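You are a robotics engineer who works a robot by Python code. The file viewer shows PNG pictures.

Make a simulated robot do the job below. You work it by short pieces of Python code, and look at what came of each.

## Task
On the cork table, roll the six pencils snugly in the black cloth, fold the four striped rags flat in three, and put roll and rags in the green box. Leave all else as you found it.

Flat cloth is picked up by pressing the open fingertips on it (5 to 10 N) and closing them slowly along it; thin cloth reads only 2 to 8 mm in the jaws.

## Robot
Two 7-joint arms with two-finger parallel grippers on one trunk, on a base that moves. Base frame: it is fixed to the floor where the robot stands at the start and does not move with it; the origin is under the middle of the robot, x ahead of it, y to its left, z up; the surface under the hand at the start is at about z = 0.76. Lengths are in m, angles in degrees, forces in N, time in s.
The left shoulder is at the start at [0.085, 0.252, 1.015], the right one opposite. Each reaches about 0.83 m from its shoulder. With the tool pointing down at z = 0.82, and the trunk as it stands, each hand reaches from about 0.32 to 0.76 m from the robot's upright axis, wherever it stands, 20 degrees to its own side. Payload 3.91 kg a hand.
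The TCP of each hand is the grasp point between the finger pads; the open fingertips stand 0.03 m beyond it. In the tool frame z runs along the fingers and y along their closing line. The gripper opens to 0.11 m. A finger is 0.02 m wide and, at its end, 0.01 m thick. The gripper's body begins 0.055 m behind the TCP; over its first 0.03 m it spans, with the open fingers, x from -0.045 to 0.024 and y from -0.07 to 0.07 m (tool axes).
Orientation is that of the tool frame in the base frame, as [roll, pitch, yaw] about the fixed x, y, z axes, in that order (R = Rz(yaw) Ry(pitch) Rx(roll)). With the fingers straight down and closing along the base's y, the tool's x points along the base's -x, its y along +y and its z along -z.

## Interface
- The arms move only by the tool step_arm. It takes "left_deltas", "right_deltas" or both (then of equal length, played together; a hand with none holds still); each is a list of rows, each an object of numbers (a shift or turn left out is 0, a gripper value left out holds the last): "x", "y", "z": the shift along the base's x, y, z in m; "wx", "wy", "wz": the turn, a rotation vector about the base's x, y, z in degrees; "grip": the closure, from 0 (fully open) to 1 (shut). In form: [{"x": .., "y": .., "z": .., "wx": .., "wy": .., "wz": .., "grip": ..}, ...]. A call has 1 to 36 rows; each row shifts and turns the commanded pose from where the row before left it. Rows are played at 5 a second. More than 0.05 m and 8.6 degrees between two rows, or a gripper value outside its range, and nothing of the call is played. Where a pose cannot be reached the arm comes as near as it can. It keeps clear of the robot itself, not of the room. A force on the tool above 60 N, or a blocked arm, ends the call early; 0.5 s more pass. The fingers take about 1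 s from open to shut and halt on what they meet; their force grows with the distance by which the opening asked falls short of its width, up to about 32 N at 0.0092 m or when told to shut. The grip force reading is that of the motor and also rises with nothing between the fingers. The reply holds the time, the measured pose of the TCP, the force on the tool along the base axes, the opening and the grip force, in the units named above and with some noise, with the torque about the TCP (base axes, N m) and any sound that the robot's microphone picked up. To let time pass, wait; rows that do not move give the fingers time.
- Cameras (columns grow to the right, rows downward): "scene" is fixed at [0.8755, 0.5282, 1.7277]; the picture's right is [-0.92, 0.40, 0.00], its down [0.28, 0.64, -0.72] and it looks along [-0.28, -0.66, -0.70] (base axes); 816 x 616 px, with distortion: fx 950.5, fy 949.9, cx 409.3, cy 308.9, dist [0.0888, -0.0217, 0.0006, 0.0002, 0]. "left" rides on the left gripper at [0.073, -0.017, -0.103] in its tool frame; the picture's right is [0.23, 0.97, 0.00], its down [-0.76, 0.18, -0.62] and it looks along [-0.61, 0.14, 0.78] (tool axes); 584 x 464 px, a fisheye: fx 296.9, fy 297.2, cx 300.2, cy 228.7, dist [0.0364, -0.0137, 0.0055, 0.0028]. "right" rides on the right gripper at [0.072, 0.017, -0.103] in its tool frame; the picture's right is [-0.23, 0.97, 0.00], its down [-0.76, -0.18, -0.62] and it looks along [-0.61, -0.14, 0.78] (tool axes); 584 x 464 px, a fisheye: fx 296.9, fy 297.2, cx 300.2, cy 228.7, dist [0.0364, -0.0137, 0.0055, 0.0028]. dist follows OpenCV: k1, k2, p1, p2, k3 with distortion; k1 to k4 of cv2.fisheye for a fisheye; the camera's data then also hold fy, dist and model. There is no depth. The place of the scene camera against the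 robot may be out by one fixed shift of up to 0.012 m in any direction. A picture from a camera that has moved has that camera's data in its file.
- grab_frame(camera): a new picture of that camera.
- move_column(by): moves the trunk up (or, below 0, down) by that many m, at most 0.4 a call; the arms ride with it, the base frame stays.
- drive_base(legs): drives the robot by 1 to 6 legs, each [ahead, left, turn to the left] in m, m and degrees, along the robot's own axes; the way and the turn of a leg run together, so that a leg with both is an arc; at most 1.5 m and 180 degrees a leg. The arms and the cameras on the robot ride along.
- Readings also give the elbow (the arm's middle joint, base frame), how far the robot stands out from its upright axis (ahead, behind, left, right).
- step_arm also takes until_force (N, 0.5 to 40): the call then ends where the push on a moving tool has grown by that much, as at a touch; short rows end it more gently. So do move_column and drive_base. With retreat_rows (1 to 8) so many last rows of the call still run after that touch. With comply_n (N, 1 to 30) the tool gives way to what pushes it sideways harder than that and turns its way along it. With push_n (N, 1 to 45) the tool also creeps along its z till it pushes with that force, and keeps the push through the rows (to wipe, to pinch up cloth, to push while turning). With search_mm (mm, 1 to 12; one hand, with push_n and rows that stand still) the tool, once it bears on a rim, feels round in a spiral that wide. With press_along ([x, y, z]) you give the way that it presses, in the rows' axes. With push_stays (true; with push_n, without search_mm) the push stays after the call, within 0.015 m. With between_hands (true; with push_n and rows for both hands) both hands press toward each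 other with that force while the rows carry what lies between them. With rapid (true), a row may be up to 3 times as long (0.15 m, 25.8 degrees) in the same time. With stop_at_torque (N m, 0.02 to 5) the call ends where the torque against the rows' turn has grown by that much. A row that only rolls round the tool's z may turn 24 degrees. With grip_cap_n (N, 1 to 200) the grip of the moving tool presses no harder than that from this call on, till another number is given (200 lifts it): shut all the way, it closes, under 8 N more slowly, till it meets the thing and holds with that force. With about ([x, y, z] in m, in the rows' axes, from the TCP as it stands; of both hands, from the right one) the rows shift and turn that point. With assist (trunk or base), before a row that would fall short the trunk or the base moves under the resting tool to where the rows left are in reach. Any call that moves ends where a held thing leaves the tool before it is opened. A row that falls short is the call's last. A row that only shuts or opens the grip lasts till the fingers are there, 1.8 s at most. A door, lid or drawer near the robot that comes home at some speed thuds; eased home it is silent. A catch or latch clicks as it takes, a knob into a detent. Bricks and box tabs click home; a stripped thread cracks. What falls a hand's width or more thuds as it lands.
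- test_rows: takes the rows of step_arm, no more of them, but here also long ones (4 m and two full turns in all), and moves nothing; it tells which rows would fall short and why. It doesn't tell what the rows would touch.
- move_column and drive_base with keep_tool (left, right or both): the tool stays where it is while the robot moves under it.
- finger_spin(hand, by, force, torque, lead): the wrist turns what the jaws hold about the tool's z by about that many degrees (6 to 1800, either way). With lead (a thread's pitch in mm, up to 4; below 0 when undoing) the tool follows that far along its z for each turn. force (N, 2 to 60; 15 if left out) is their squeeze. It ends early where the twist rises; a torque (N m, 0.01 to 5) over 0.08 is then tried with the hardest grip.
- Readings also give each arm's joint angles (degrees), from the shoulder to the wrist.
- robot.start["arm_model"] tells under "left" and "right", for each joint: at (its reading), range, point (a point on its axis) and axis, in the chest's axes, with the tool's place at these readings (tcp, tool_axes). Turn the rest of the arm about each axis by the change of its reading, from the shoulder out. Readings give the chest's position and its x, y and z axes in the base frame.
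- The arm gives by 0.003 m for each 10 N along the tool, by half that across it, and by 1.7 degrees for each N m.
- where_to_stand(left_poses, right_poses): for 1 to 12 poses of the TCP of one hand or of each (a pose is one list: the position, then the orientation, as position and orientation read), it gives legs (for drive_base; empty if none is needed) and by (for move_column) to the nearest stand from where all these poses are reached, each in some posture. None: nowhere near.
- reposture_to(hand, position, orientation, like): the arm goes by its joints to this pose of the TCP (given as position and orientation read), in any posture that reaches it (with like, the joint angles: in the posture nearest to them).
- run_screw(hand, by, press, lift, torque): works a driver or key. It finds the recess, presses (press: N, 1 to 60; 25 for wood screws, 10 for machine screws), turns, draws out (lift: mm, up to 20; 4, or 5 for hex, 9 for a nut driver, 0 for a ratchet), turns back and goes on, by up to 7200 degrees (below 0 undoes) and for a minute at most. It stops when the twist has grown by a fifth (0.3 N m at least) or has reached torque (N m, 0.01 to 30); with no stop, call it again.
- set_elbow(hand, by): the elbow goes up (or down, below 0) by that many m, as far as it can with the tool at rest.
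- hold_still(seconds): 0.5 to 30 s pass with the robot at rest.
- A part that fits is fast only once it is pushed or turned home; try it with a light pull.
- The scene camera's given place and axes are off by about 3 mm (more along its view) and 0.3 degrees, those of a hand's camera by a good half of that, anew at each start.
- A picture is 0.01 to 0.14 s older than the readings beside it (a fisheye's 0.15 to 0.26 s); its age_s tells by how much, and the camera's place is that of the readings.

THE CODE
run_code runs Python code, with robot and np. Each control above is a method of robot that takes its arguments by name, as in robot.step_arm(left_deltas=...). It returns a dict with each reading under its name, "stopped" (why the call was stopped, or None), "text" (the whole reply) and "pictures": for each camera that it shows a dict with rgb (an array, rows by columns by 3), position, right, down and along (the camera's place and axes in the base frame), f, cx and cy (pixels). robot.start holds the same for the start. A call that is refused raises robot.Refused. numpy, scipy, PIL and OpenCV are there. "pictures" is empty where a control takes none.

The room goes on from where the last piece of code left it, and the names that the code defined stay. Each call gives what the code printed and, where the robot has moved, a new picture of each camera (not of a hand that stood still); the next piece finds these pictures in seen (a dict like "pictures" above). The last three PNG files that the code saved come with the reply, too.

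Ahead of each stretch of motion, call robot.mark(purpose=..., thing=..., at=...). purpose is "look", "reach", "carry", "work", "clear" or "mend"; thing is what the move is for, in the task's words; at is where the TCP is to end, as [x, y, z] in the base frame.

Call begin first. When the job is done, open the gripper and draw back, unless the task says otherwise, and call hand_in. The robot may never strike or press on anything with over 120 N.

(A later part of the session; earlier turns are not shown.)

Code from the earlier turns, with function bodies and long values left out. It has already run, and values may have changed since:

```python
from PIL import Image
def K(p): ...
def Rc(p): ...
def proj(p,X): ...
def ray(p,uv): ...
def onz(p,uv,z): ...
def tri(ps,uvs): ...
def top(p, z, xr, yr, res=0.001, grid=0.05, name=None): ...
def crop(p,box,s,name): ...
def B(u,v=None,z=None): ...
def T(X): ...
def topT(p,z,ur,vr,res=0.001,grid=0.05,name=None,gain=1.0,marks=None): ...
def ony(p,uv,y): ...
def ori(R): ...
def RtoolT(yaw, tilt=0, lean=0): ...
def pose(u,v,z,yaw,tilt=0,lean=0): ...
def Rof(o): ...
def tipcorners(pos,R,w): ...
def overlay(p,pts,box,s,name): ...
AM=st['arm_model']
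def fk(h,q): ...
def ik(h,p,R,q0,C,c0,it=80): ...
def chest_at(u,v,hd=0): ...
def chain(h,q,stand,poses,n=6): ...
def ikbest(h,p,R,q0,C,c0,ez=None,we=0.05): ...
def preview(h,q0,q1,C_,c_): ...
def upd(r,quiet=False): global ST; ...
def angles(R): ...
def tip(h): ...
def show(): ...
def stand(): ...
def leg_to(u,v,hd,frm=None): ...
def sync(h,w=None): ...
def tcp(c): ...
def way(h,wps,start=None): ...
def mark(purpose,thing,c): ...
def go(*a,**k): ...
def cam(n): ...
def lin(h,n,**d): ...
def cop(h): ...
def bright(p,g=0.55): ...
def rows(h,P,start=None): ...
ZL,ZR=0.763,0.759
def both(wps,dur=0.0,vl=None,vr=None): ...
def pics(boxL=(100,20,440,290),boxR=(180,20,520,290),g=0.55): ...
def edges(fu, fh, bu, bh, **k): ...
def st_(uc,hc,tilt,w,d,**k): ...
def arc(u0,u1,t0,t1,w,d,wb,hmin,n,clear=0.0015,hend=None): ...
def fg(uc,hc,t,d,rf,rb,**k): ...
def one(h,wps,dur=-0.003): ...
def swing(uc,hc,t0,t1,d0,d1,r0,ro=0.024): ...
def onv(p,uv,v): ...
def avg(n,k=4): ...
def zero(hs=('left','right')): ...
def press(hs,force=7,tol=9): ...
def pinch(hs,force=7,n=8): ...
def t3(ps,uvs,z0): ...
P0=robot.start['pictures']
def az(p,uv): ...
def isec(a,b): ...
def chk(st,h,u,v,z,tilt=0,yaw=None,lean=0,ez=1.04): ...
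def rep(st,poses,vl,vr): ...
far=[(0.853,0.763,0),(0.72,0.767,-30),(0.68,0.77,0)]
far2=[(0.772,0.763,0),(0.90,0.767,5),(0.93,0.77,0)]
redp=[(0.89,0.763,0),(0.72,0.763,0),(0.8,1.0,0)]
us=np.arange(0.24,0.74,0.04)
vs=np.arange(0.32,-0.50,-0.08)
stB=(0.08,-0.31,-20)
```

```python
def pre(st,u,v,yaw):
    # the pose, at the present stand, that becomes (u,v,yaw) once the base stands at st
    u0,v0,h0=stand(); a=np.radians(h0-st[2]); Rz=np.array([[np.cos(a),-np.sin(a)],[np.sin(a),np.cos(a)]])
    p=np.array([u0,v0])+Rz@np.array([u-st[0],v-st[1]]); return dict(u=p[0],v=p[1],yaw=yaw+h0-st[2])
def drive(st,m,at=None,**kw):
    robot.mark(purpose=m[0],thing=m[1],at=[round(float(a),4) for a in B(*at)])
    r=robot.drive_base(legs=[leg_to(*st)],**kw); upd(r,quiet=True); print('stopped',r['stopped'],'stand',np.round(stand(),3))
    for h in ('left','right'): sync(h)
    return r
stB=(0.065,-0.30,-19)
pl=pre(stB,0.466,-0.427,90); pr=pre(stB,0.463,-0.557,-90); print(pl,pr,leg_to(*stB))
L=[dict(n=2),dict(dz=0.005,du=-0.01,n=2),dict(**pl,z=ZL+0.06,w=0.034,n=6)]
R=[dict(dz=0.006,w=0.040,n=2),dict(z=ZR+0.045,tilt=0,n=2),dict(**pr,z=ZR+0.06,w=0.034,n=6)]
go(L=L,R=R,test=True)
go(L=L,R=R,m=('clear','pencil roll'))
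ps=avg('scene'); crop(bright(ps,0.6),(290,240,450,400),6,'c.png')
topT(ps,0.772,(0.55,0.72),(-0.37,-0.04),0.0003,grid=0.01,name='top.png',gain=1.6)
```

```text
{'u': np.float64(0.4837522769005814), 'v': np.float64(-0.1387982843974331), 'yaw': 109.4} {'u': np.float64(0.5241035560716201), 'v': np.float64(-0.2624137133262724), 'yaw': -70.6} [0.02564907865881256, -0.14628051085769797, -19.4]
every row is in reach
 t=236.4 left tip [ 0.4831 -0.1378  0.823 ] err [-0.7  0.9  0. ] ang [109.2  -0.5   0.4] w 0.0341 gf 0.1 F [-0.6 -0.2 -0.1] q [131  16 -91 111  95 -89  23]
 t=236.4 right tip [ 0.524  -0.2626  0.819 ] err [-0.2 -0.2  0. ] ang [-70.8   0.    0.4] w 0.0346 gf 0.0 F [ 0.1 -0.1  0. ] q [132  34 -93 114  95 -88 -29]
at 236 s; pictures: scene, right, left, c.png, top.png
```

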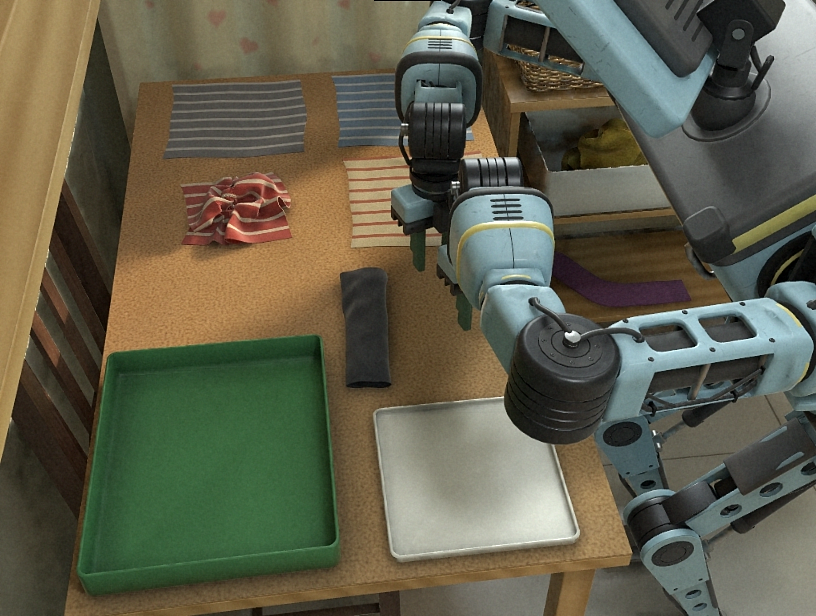

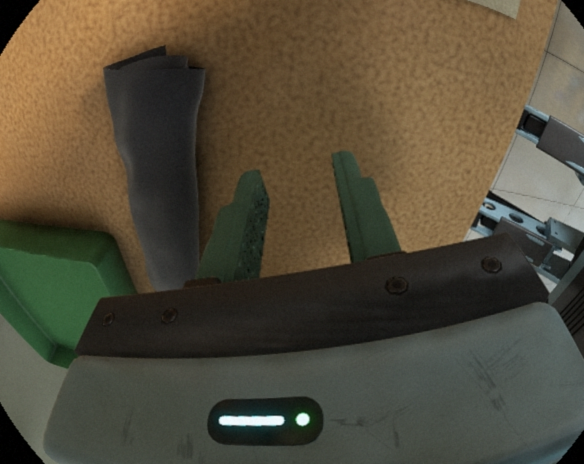

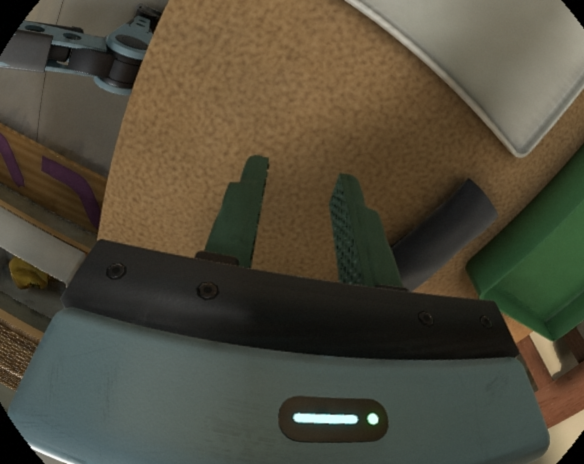

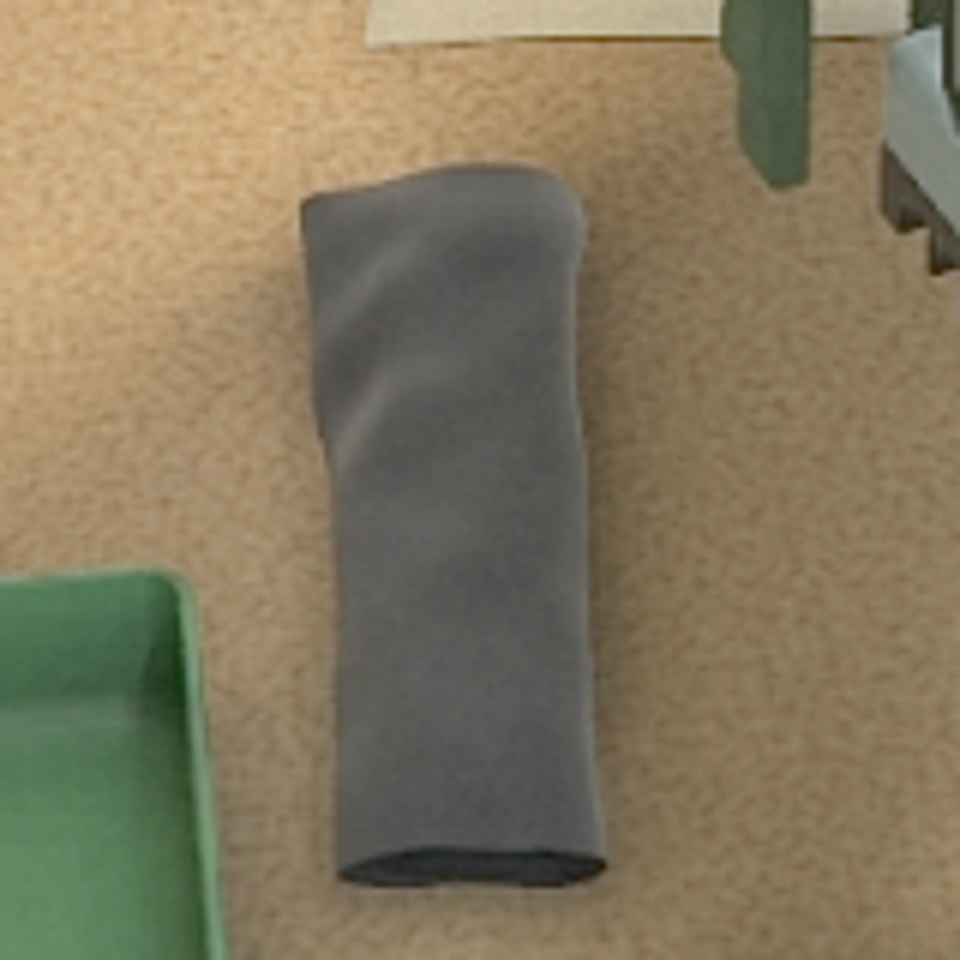

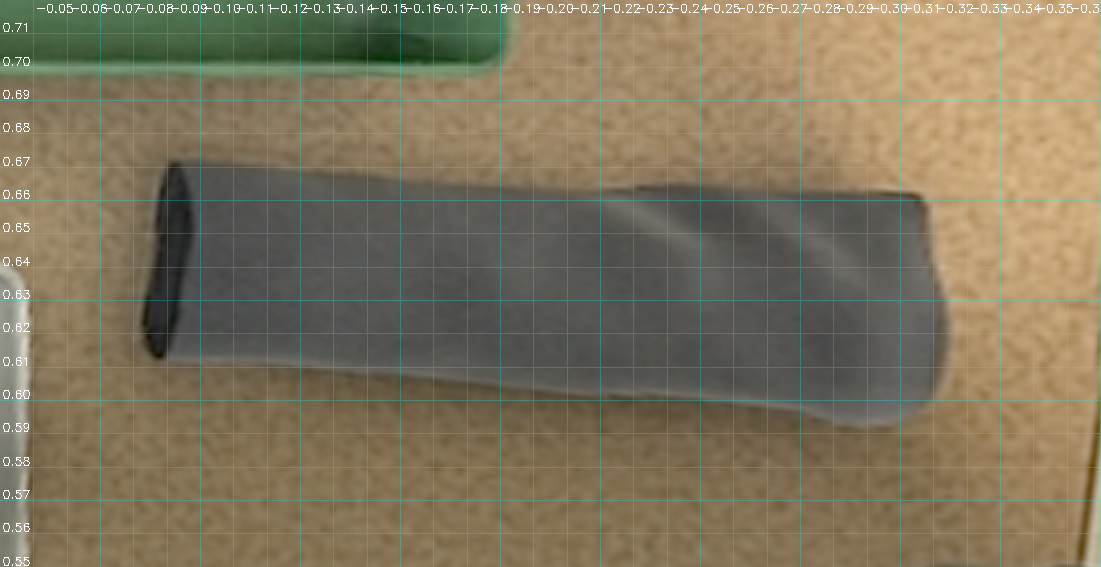

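```python
pr_=avg('right'); pl_=avg('left'); ps=avg('scene')
a=topT(pr_,0.762,(0.57,0.69),(-0.36,-0.20),0.0002,grid=0.01,gain=2.0)
b=topT(pl_,0.766,(0.57,0.69),(-0.20,-0.05),0.0002,grid=0.01,gain=2.0)
Image.fromarray(np.concatenate([b,a],1)).save('top.png')
crop(bright(pr_,0.5),(85,30,225,130),9,'c.png')
acc=np.mean([robot.grab_frame(camera='scene')['pictures']['scene']['rgb'].astype(float) for _ in range(12)],0)
c=np.clip((acc[365:400,335:402]-5)*4,0,255).astype(np.uint8)
Image.fromarray(c).resize((67*18,35*18),Image.BICUBIC).save('c2.png')
```

```text
at 236 s; pictures: top.png, c.png, c2.png
```

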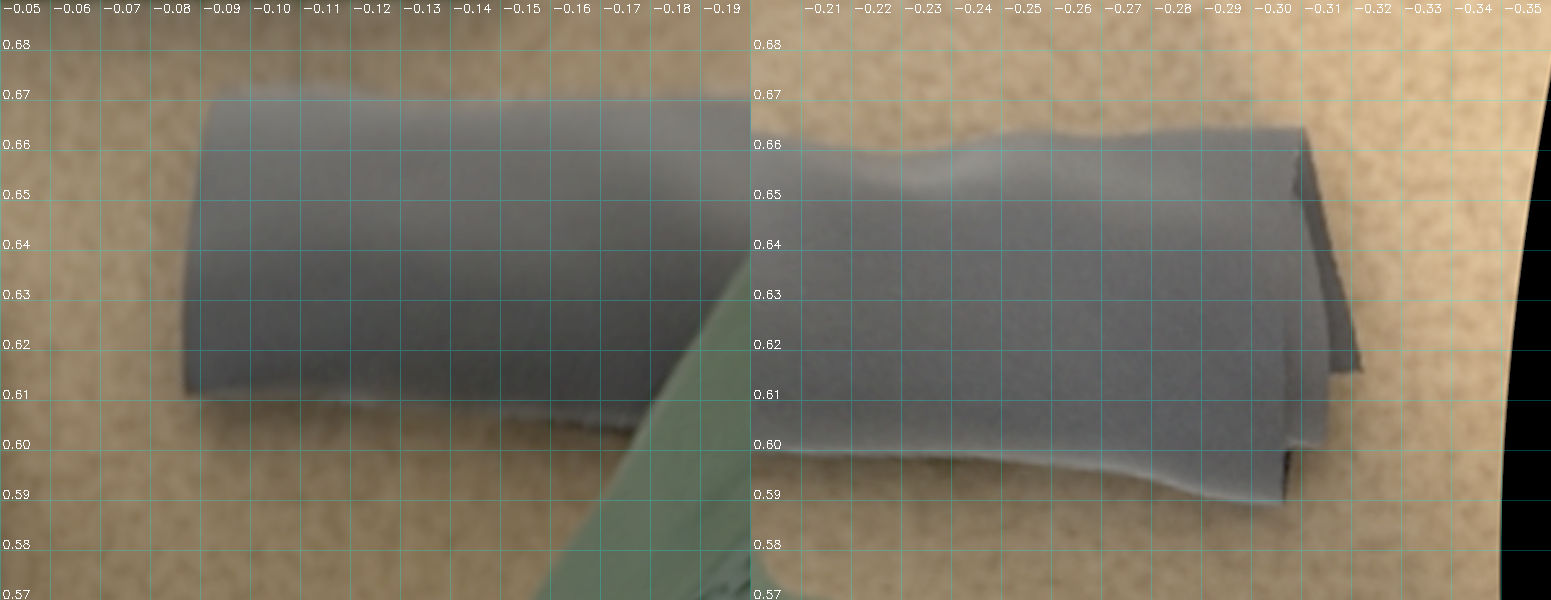

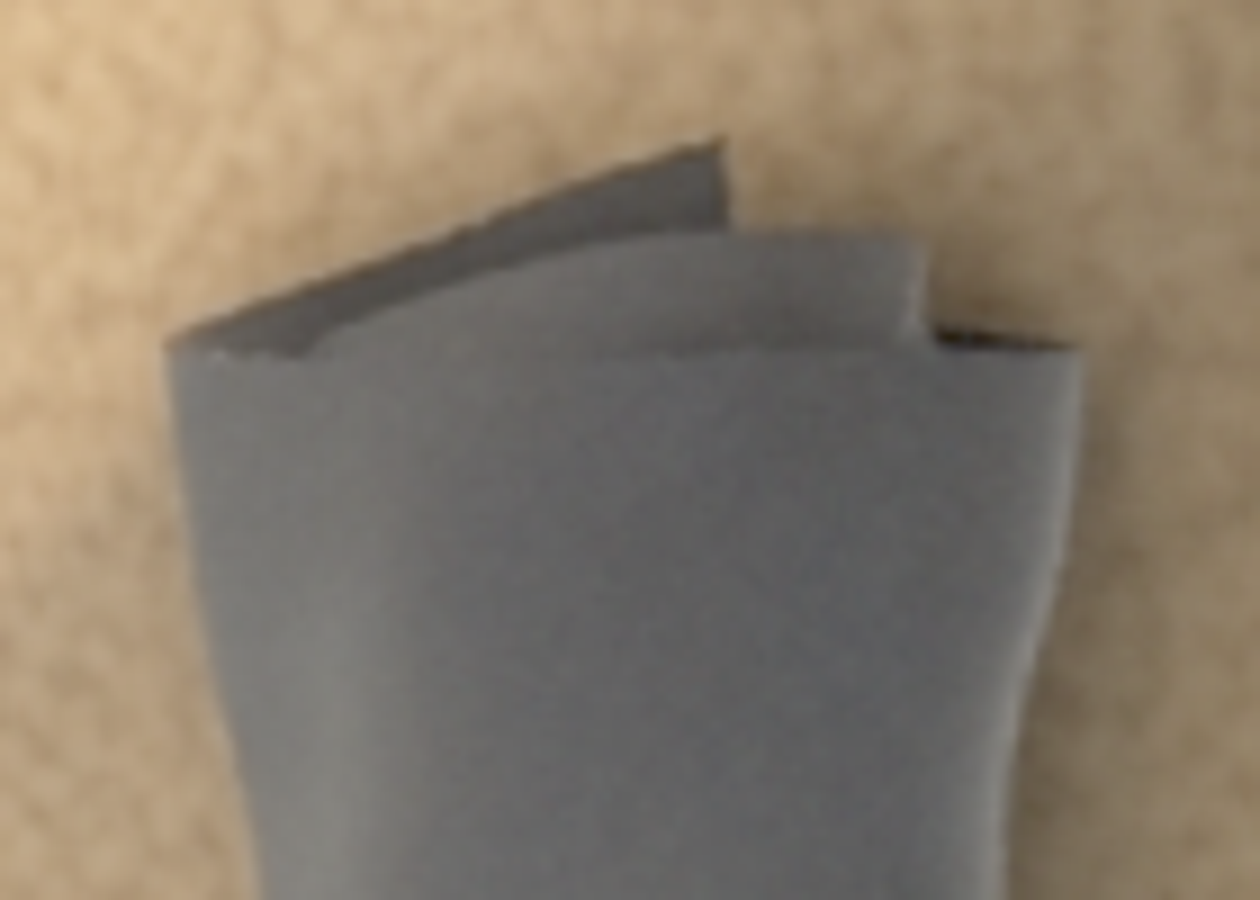

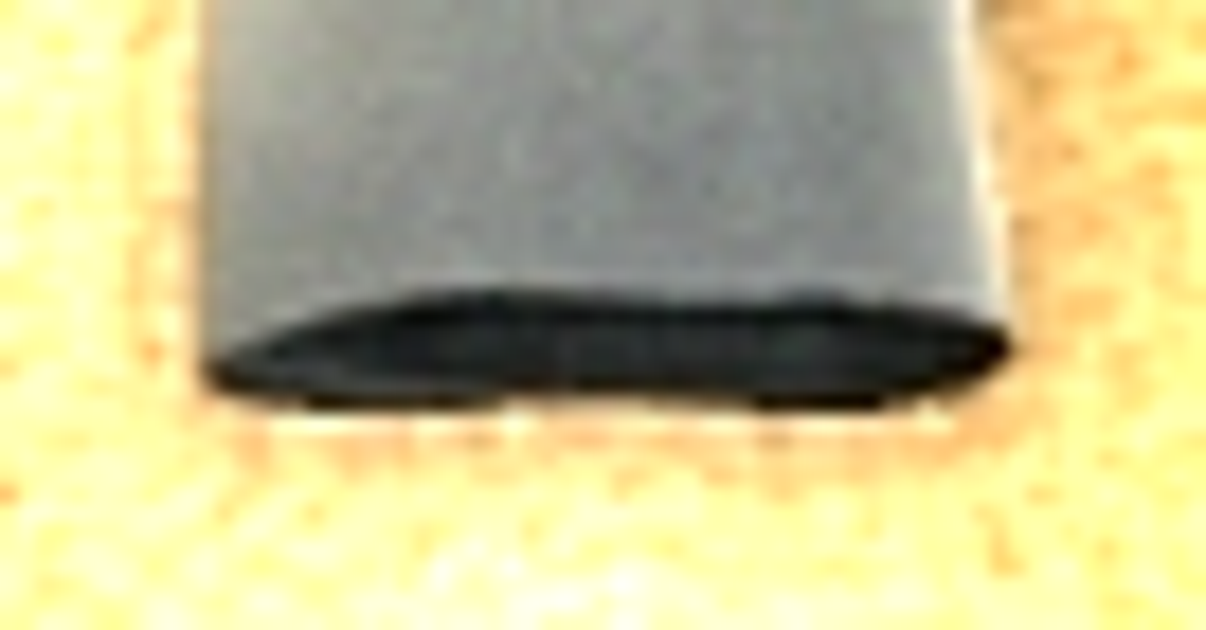

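```python
L=[dict(u=0.60,v=-0.143,z=ZL+0.05,yaw=92,w=0.072,n=5),dict(u=0.634,z=ZL+0.026,yaw=90,tilt=0.4,n=3),dict(z=ZL+0.0025,n=3),dict(n=1)]
R=[dict(u=0.61,v=-0.260,z=ZR+0.05,yaw=-88,w=0.078,n=5),dict(u=0.629,z=ZR+0.026,yaw=-90,tilt=0.9,n=3),dict(z=ZR+0.0025,n=3),dict(n=1)]
go(L=L,R=R,test=True)
go(L=L,R=R,m=('mend','pencil roll'))
pics()
```

```text
every row is in reach
 t=238.9 left tip [ 0.634  -0.1423  0.7656] err [-0.   0.7  0.1] ang [89.7  0.4  0.6] w 0.0728 gf 0.1 F [ 0.1 -0.2 -0.1] q [124   8 -93  74  90 -87 -25]
 t=238.9 right tip [ 0.6292 -0.2601  0.7613] err [ 0.2 -0.1 -0.2] ang [-90.1   0.7   0.3] w 0.0790 gf 0.0 F [0.1 0.1 0.1] q [126  26 -97  88  92 -84 -28]
at 239 s; pictures: scene, right, left, hands.png
```

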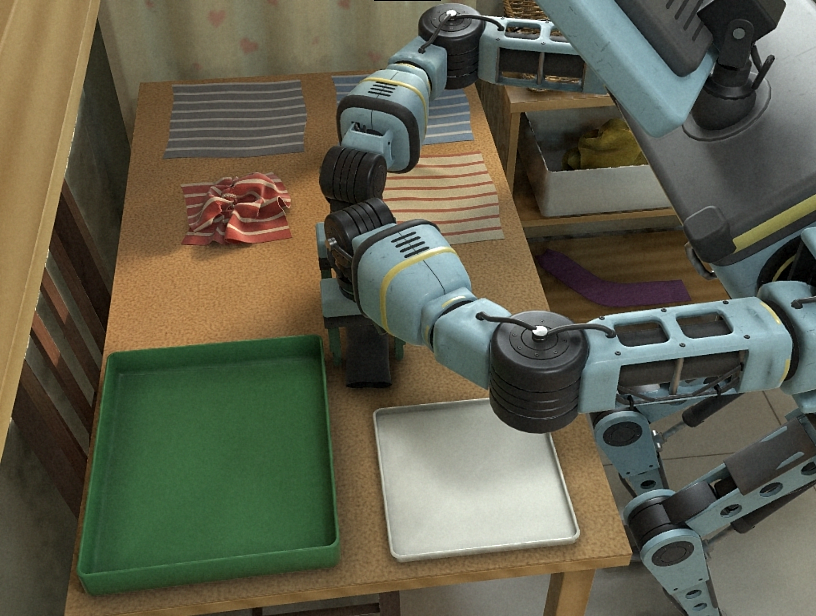

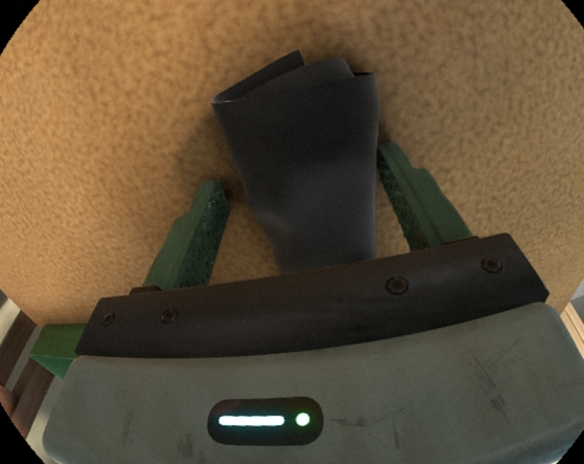

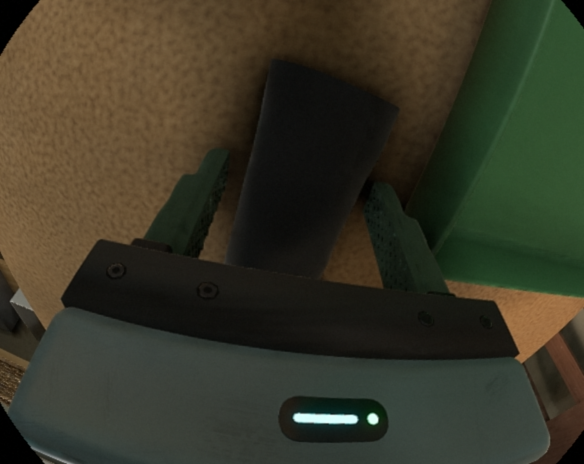

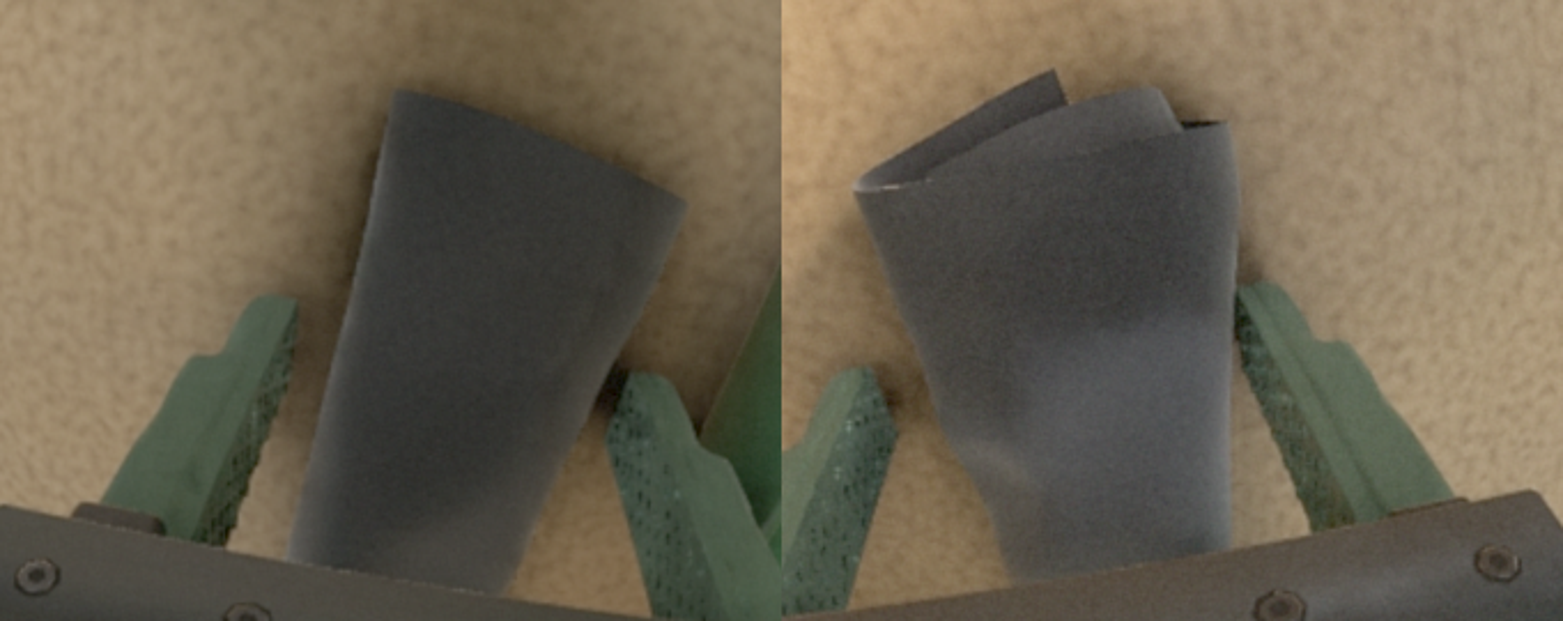

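```python
L=[dict(u=0.632,w=0.060,n=2),dict(u=0.646,w=0.028,z=ZL+0.003,tilt=0.8,n=8),dict(n=2)]
R=[dict(u=0.629,w=0.060,n=2),dict(u=0.643,w=0.028,z=ZR+0.003,tilt=1.3,n=8),dict(n=2)]
go(L=L,R=R,m=('mend','pencil roll'),grip_cap_n=10)
pics()
```

```text
t=243.4 left tip [ 0.6454 -0.1427  0.7667] err [-0.6  0.3  0.7] ang [90.1  0.8  0.6] w 0.0283 gf 3.1 F [-0.2 -0.2  1.9] q [124   6 -94  70  91 -87 -28]
 t=243.4 right tip [ 0.6426 -0.2601  0.7628] err [-0.4 -0.1  0.8] ang [-90.1   1.3   0.4] w 0.0270 gf 1.9 F [-0.7 -0.3  0.8] q [125  24 -96  84  92 -84 -30]
at 243 s; pictures: scene, right, left, hands.png
```

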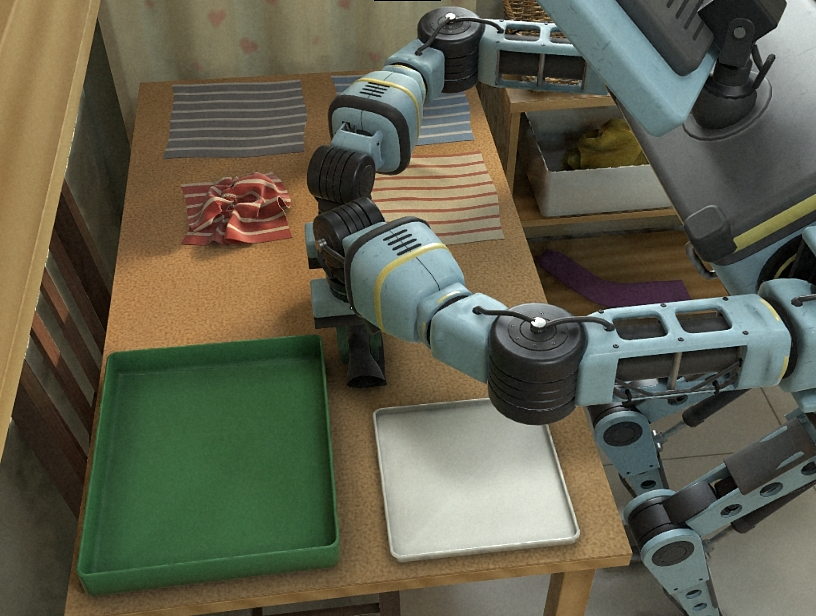

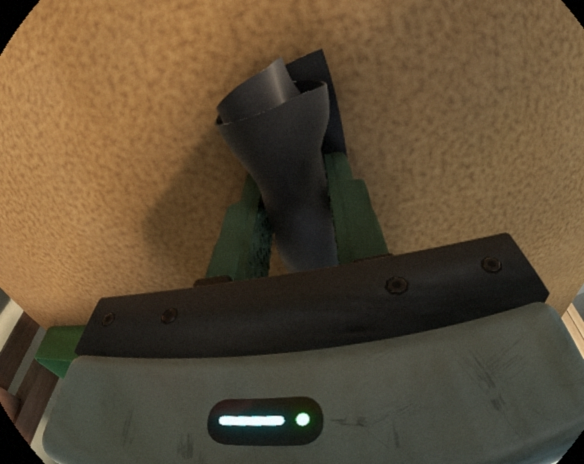

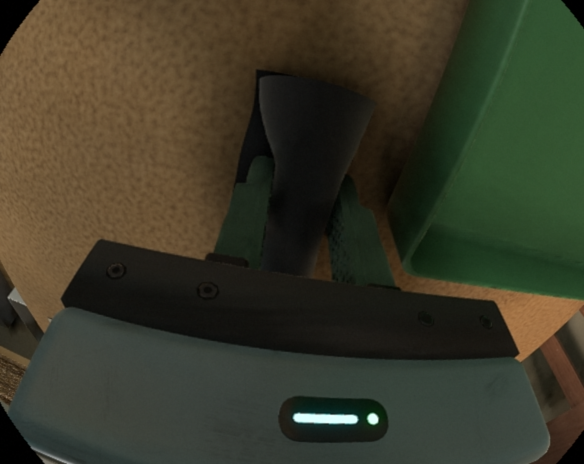

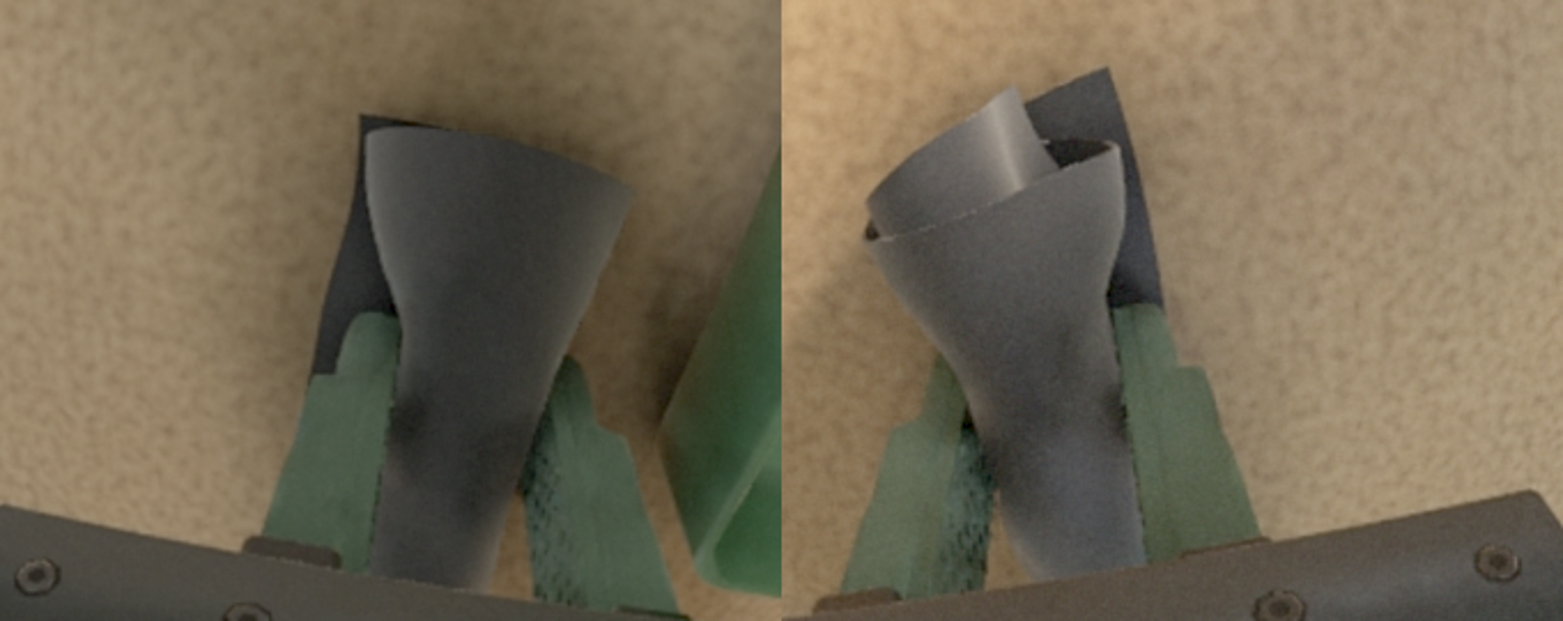

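```python
zero()
L=[dict(dz=-0.0025,tilt=-3.6,n=2),dict(n=2),dict(du=-0.072,n=9),dict(n=1)]
R=[dict(dz=-0.0025,tilt=-3.1,n=2),dict(n=2),dict(du=-0.072,n=9),dict(n=1)]
go(L=L,R=R,m=('mend','pencil roll'),push_n=3)
print(cop('left'),cop('right'))
pics()
```

```text
STOPPED: stopped in row 10 (left hand): the held thing left the tool; the commanded pose is now the measured one
   ['stopped in row 10 (left hand): the held thing left the tool; the commanded pose is now the measured one']
 t=245.9 left tip [ 0.6089 -0.1426  0.7648] err [0. 0. 0.] ang [90.  -3.8  0.4] w 0.0278 gf 1.3 F [-0.8 -0.   0.5] q [124  11 -94  85  86 -85 -16]
 t=245.9 right tip [ 0.6074 -0.2601  0.7608] err [0. 0. 0.] ang [-89.9  -3.3   0.3] w 0.0268 gf 0.4 F [ 0.1 -0.2  0.2] q [125  29 -96  98  86 -82 -21]
[-7.2  4.6] [69.8 83.8]
at 246 s; pictures: scene, right, left, hands.png
```

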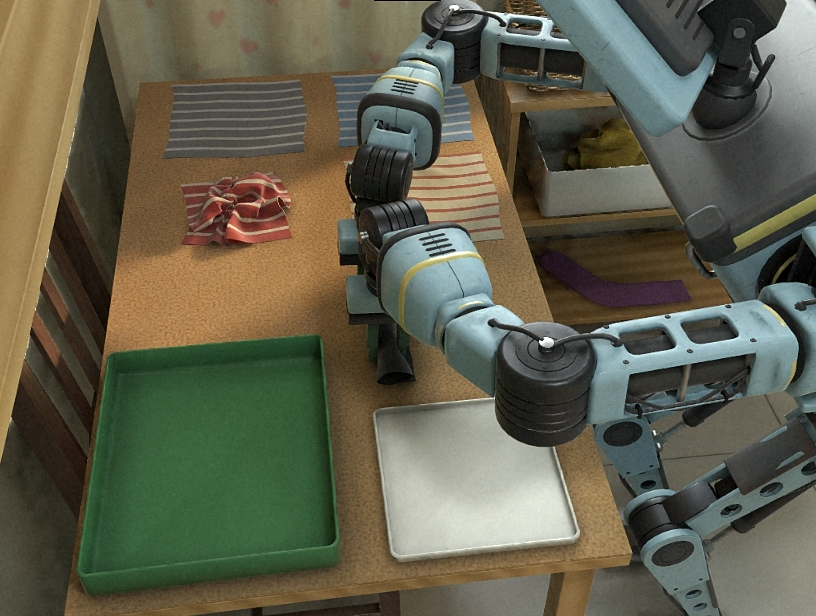

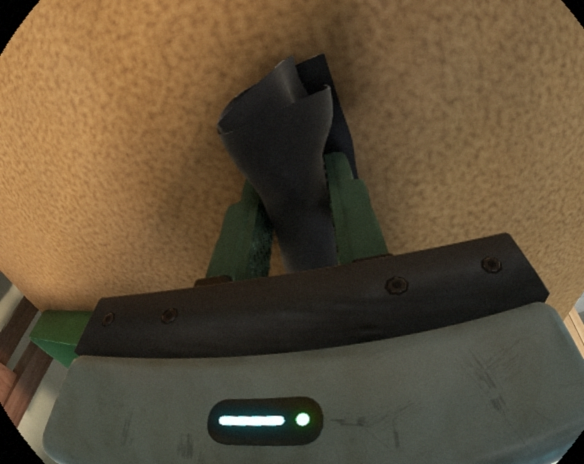

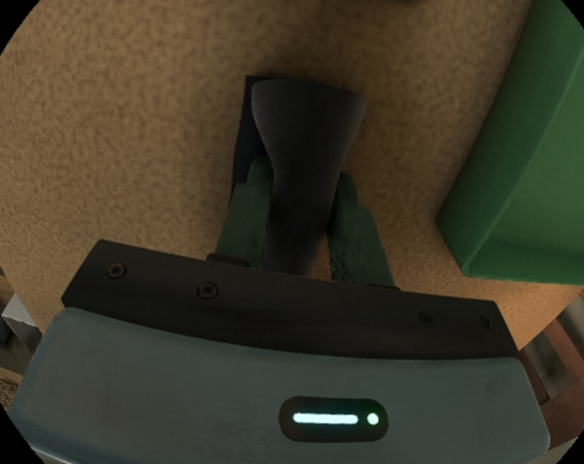

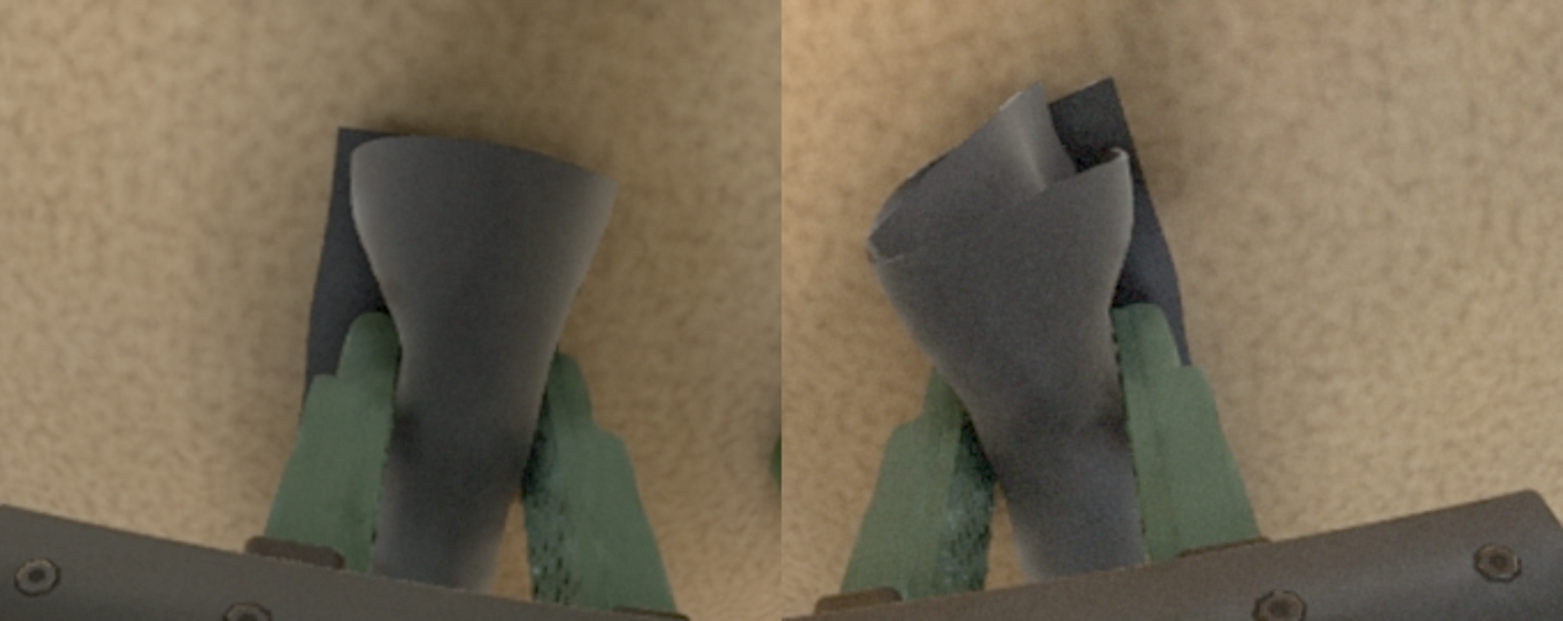

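```python
fu=0.6089-0.014
W=[edges(fu,0.0005,fu+0.028,0.003,n=1),edges(fu-0.038,0.0002,fu+0.034,0.005,n=7),dict(n=2)]
go(**both(W,dur=-0.0015),m=('mend','pencil roll'),grip_cap_n=200)
pics()
```

```text
t=248.3 left tip [ 0.5939 -0.142   0.7664] err [1.  0.6 0.8] ang [90.  -4.6  0.4] w 0.0720 gf 0.0 F [ 1.2 -0.8  3. ] q [124  12 -94  90  85 -85 -13]
 t=248.3 right tip [ 0.5926 -0.2598  0.7623] err [1.2 0.2 0.7] ang [-90.1  -3.7   0.3] w 0.0725 gf 0.1 F [ 1.6 -0.1  2.7] q [125  30 -96 102  86 -83 -18]
at 248 s; pictures: scene, right, left, hands.png
```

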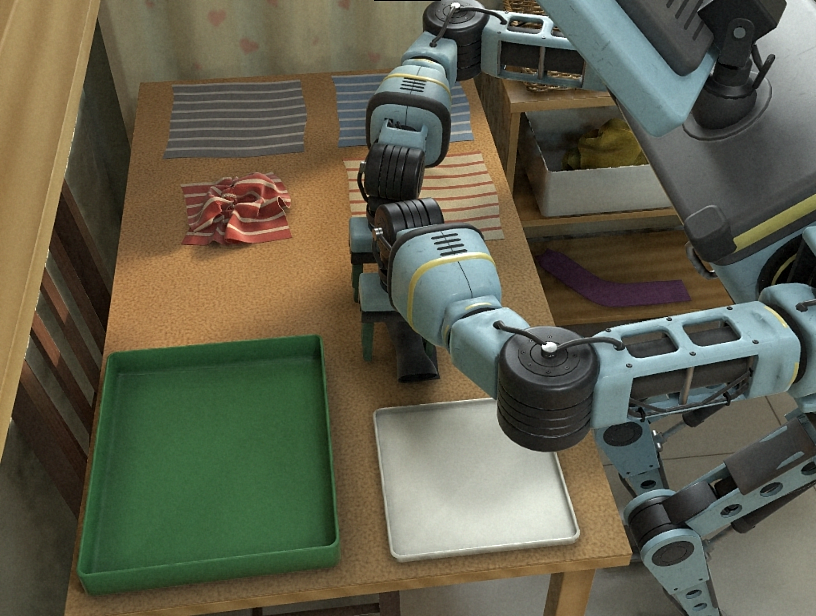

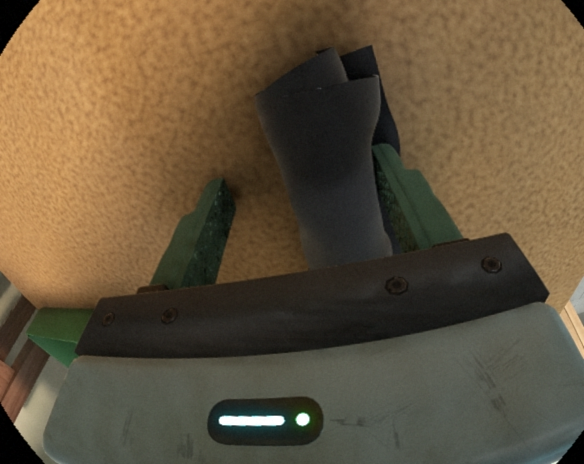

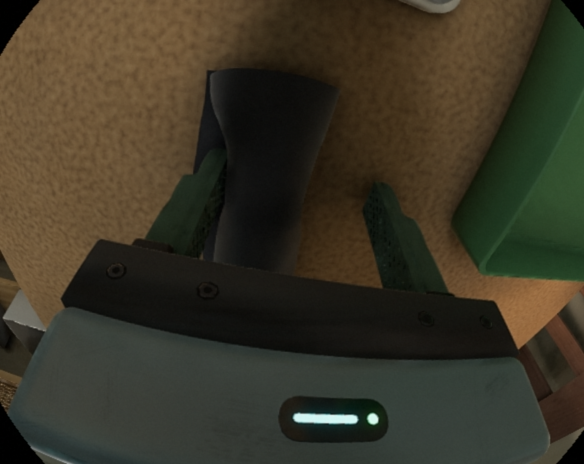

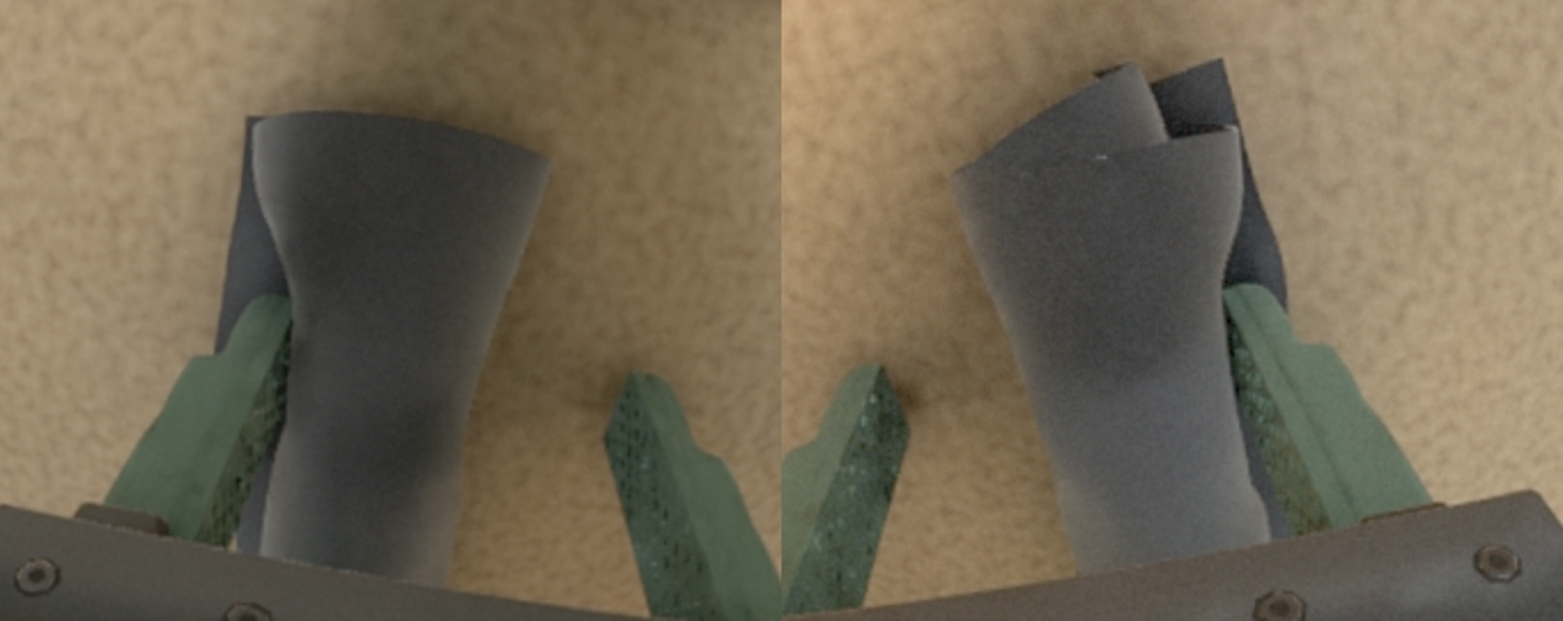

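```python
W=[edges(0.557,0.003,0.629,0.008,n=1),edges(0.567,0.011,0.636,0.018,n=3),edges(0.580,0.0145,0.642,0.023,n=3),edges(0.596,0.015,0.648,0.025,n=3),edges(0.597,0.030,0.630,0.036,n=2),dict(u=0.556,h=0.030,w=0.004,tilt=-9,n=4),dict(n=1)]
go(**both(W,dur=-0.0015),m=('mend','pencil roll'))
pics()
pr_=avg('right'); pl_=avg('left')
a=topT(pr_,0.759,(0.51,0.66),(-0.34,-0.20),0.0002,grid=0.01,gain=2.0)
b=topT(pl_,0.763,(0.51,0.66),(-0.20,-0.06),0.0002,grid=0.01,gain=2.0)
Image.fromarray(np.concatenate([b,a],1)).save('top.png')
```

```text
t=252.3 left tip [ 0.5565 -0.142   0.7923] err [ 0.5  0.6 -0.7] ang [90.  -9.7  0.4] w 0.0049 gf 0.1 F [-0.2 -0.3 -0.1] q [128  15 -94 103  82 -86  -2]
 t=252.3 right tip [ 0.5555 -0.2601  0.7883] err [ 1.  -0.1 -0.7] ang [-89.9  -9.2   0.3] w 0.0044 gf 0.0 F [-0.  -0.3  0. ] q [128  34 -95 115  82 -84  -8]
at 252 s; pictures: scene, right, left, hands.png, top.png
```

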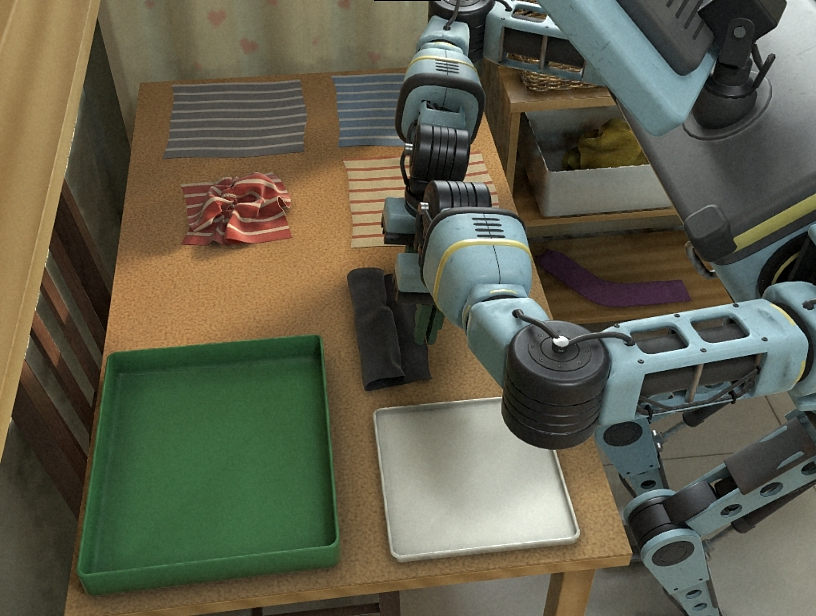

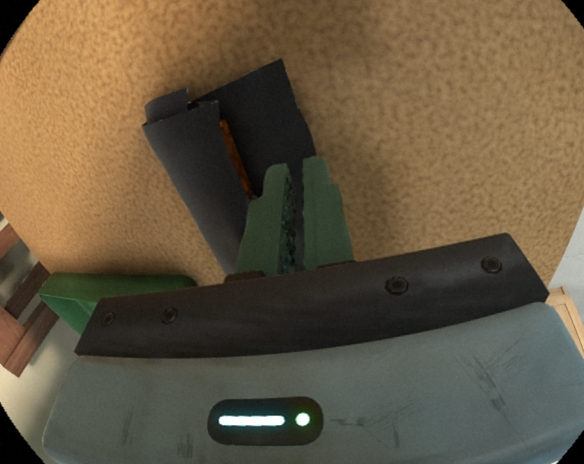

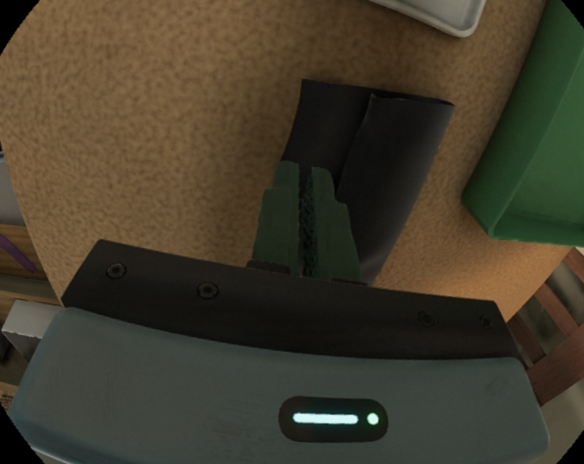

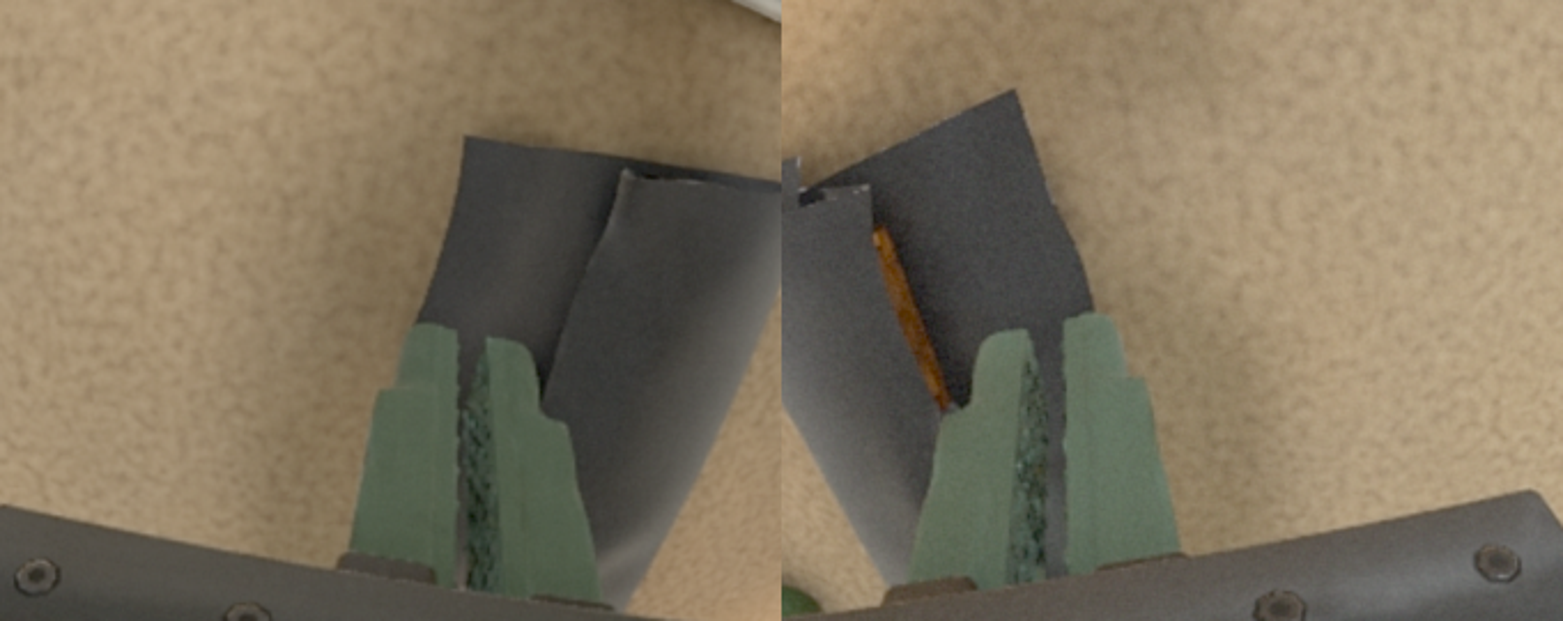

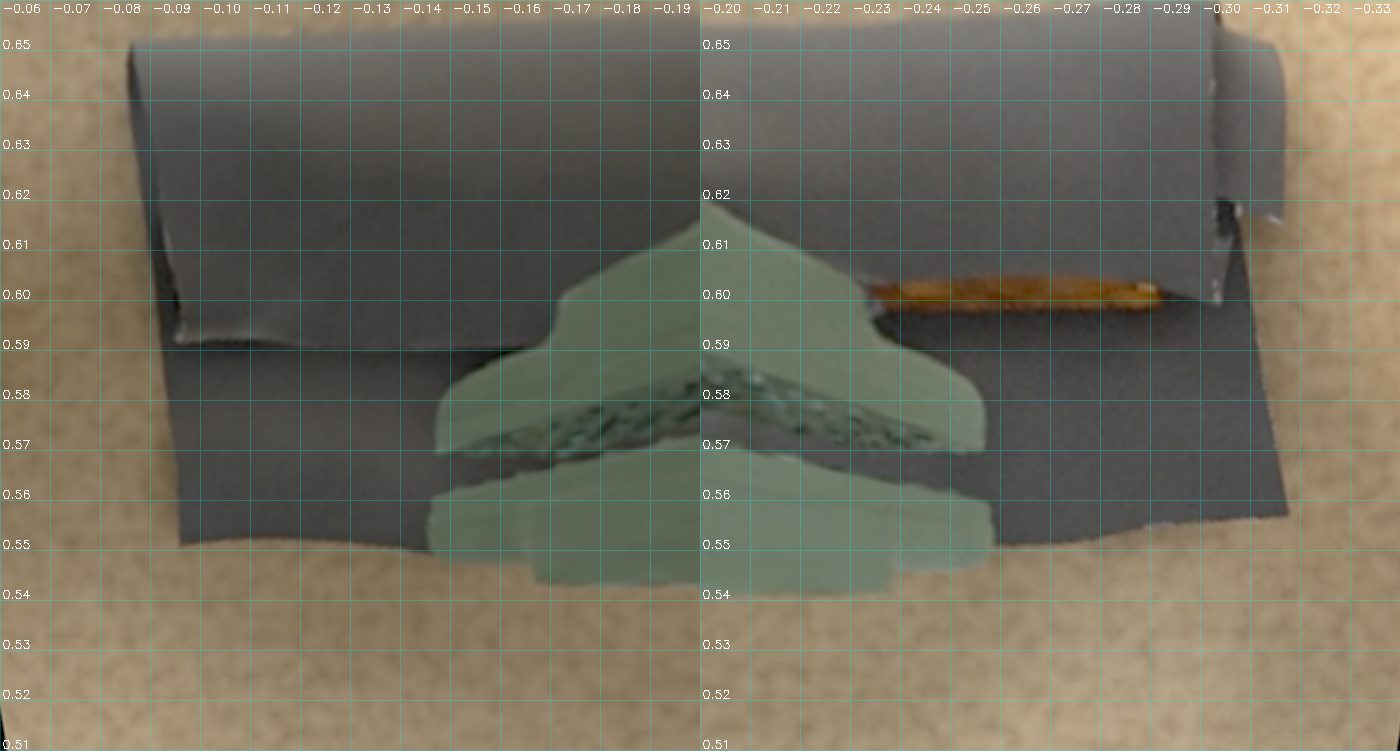

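```python
upd(robot.hold_still(seconds=0.6),quiet=True)
pr_=avg('right'); pl_=avg('left'); ps=avg('scene')
crop(bright(pr_,0.5),(125,45,325,215),7,'c.png')
crop(bright(ps,0.5),(330,255,450,400),8,'c2.png')
crop(bright(pl_,0.5),(270,60,470,290),5,'c3.png')
```

```text
at 253 s; pictures: scene, c.png, c2.png, c3.png
```

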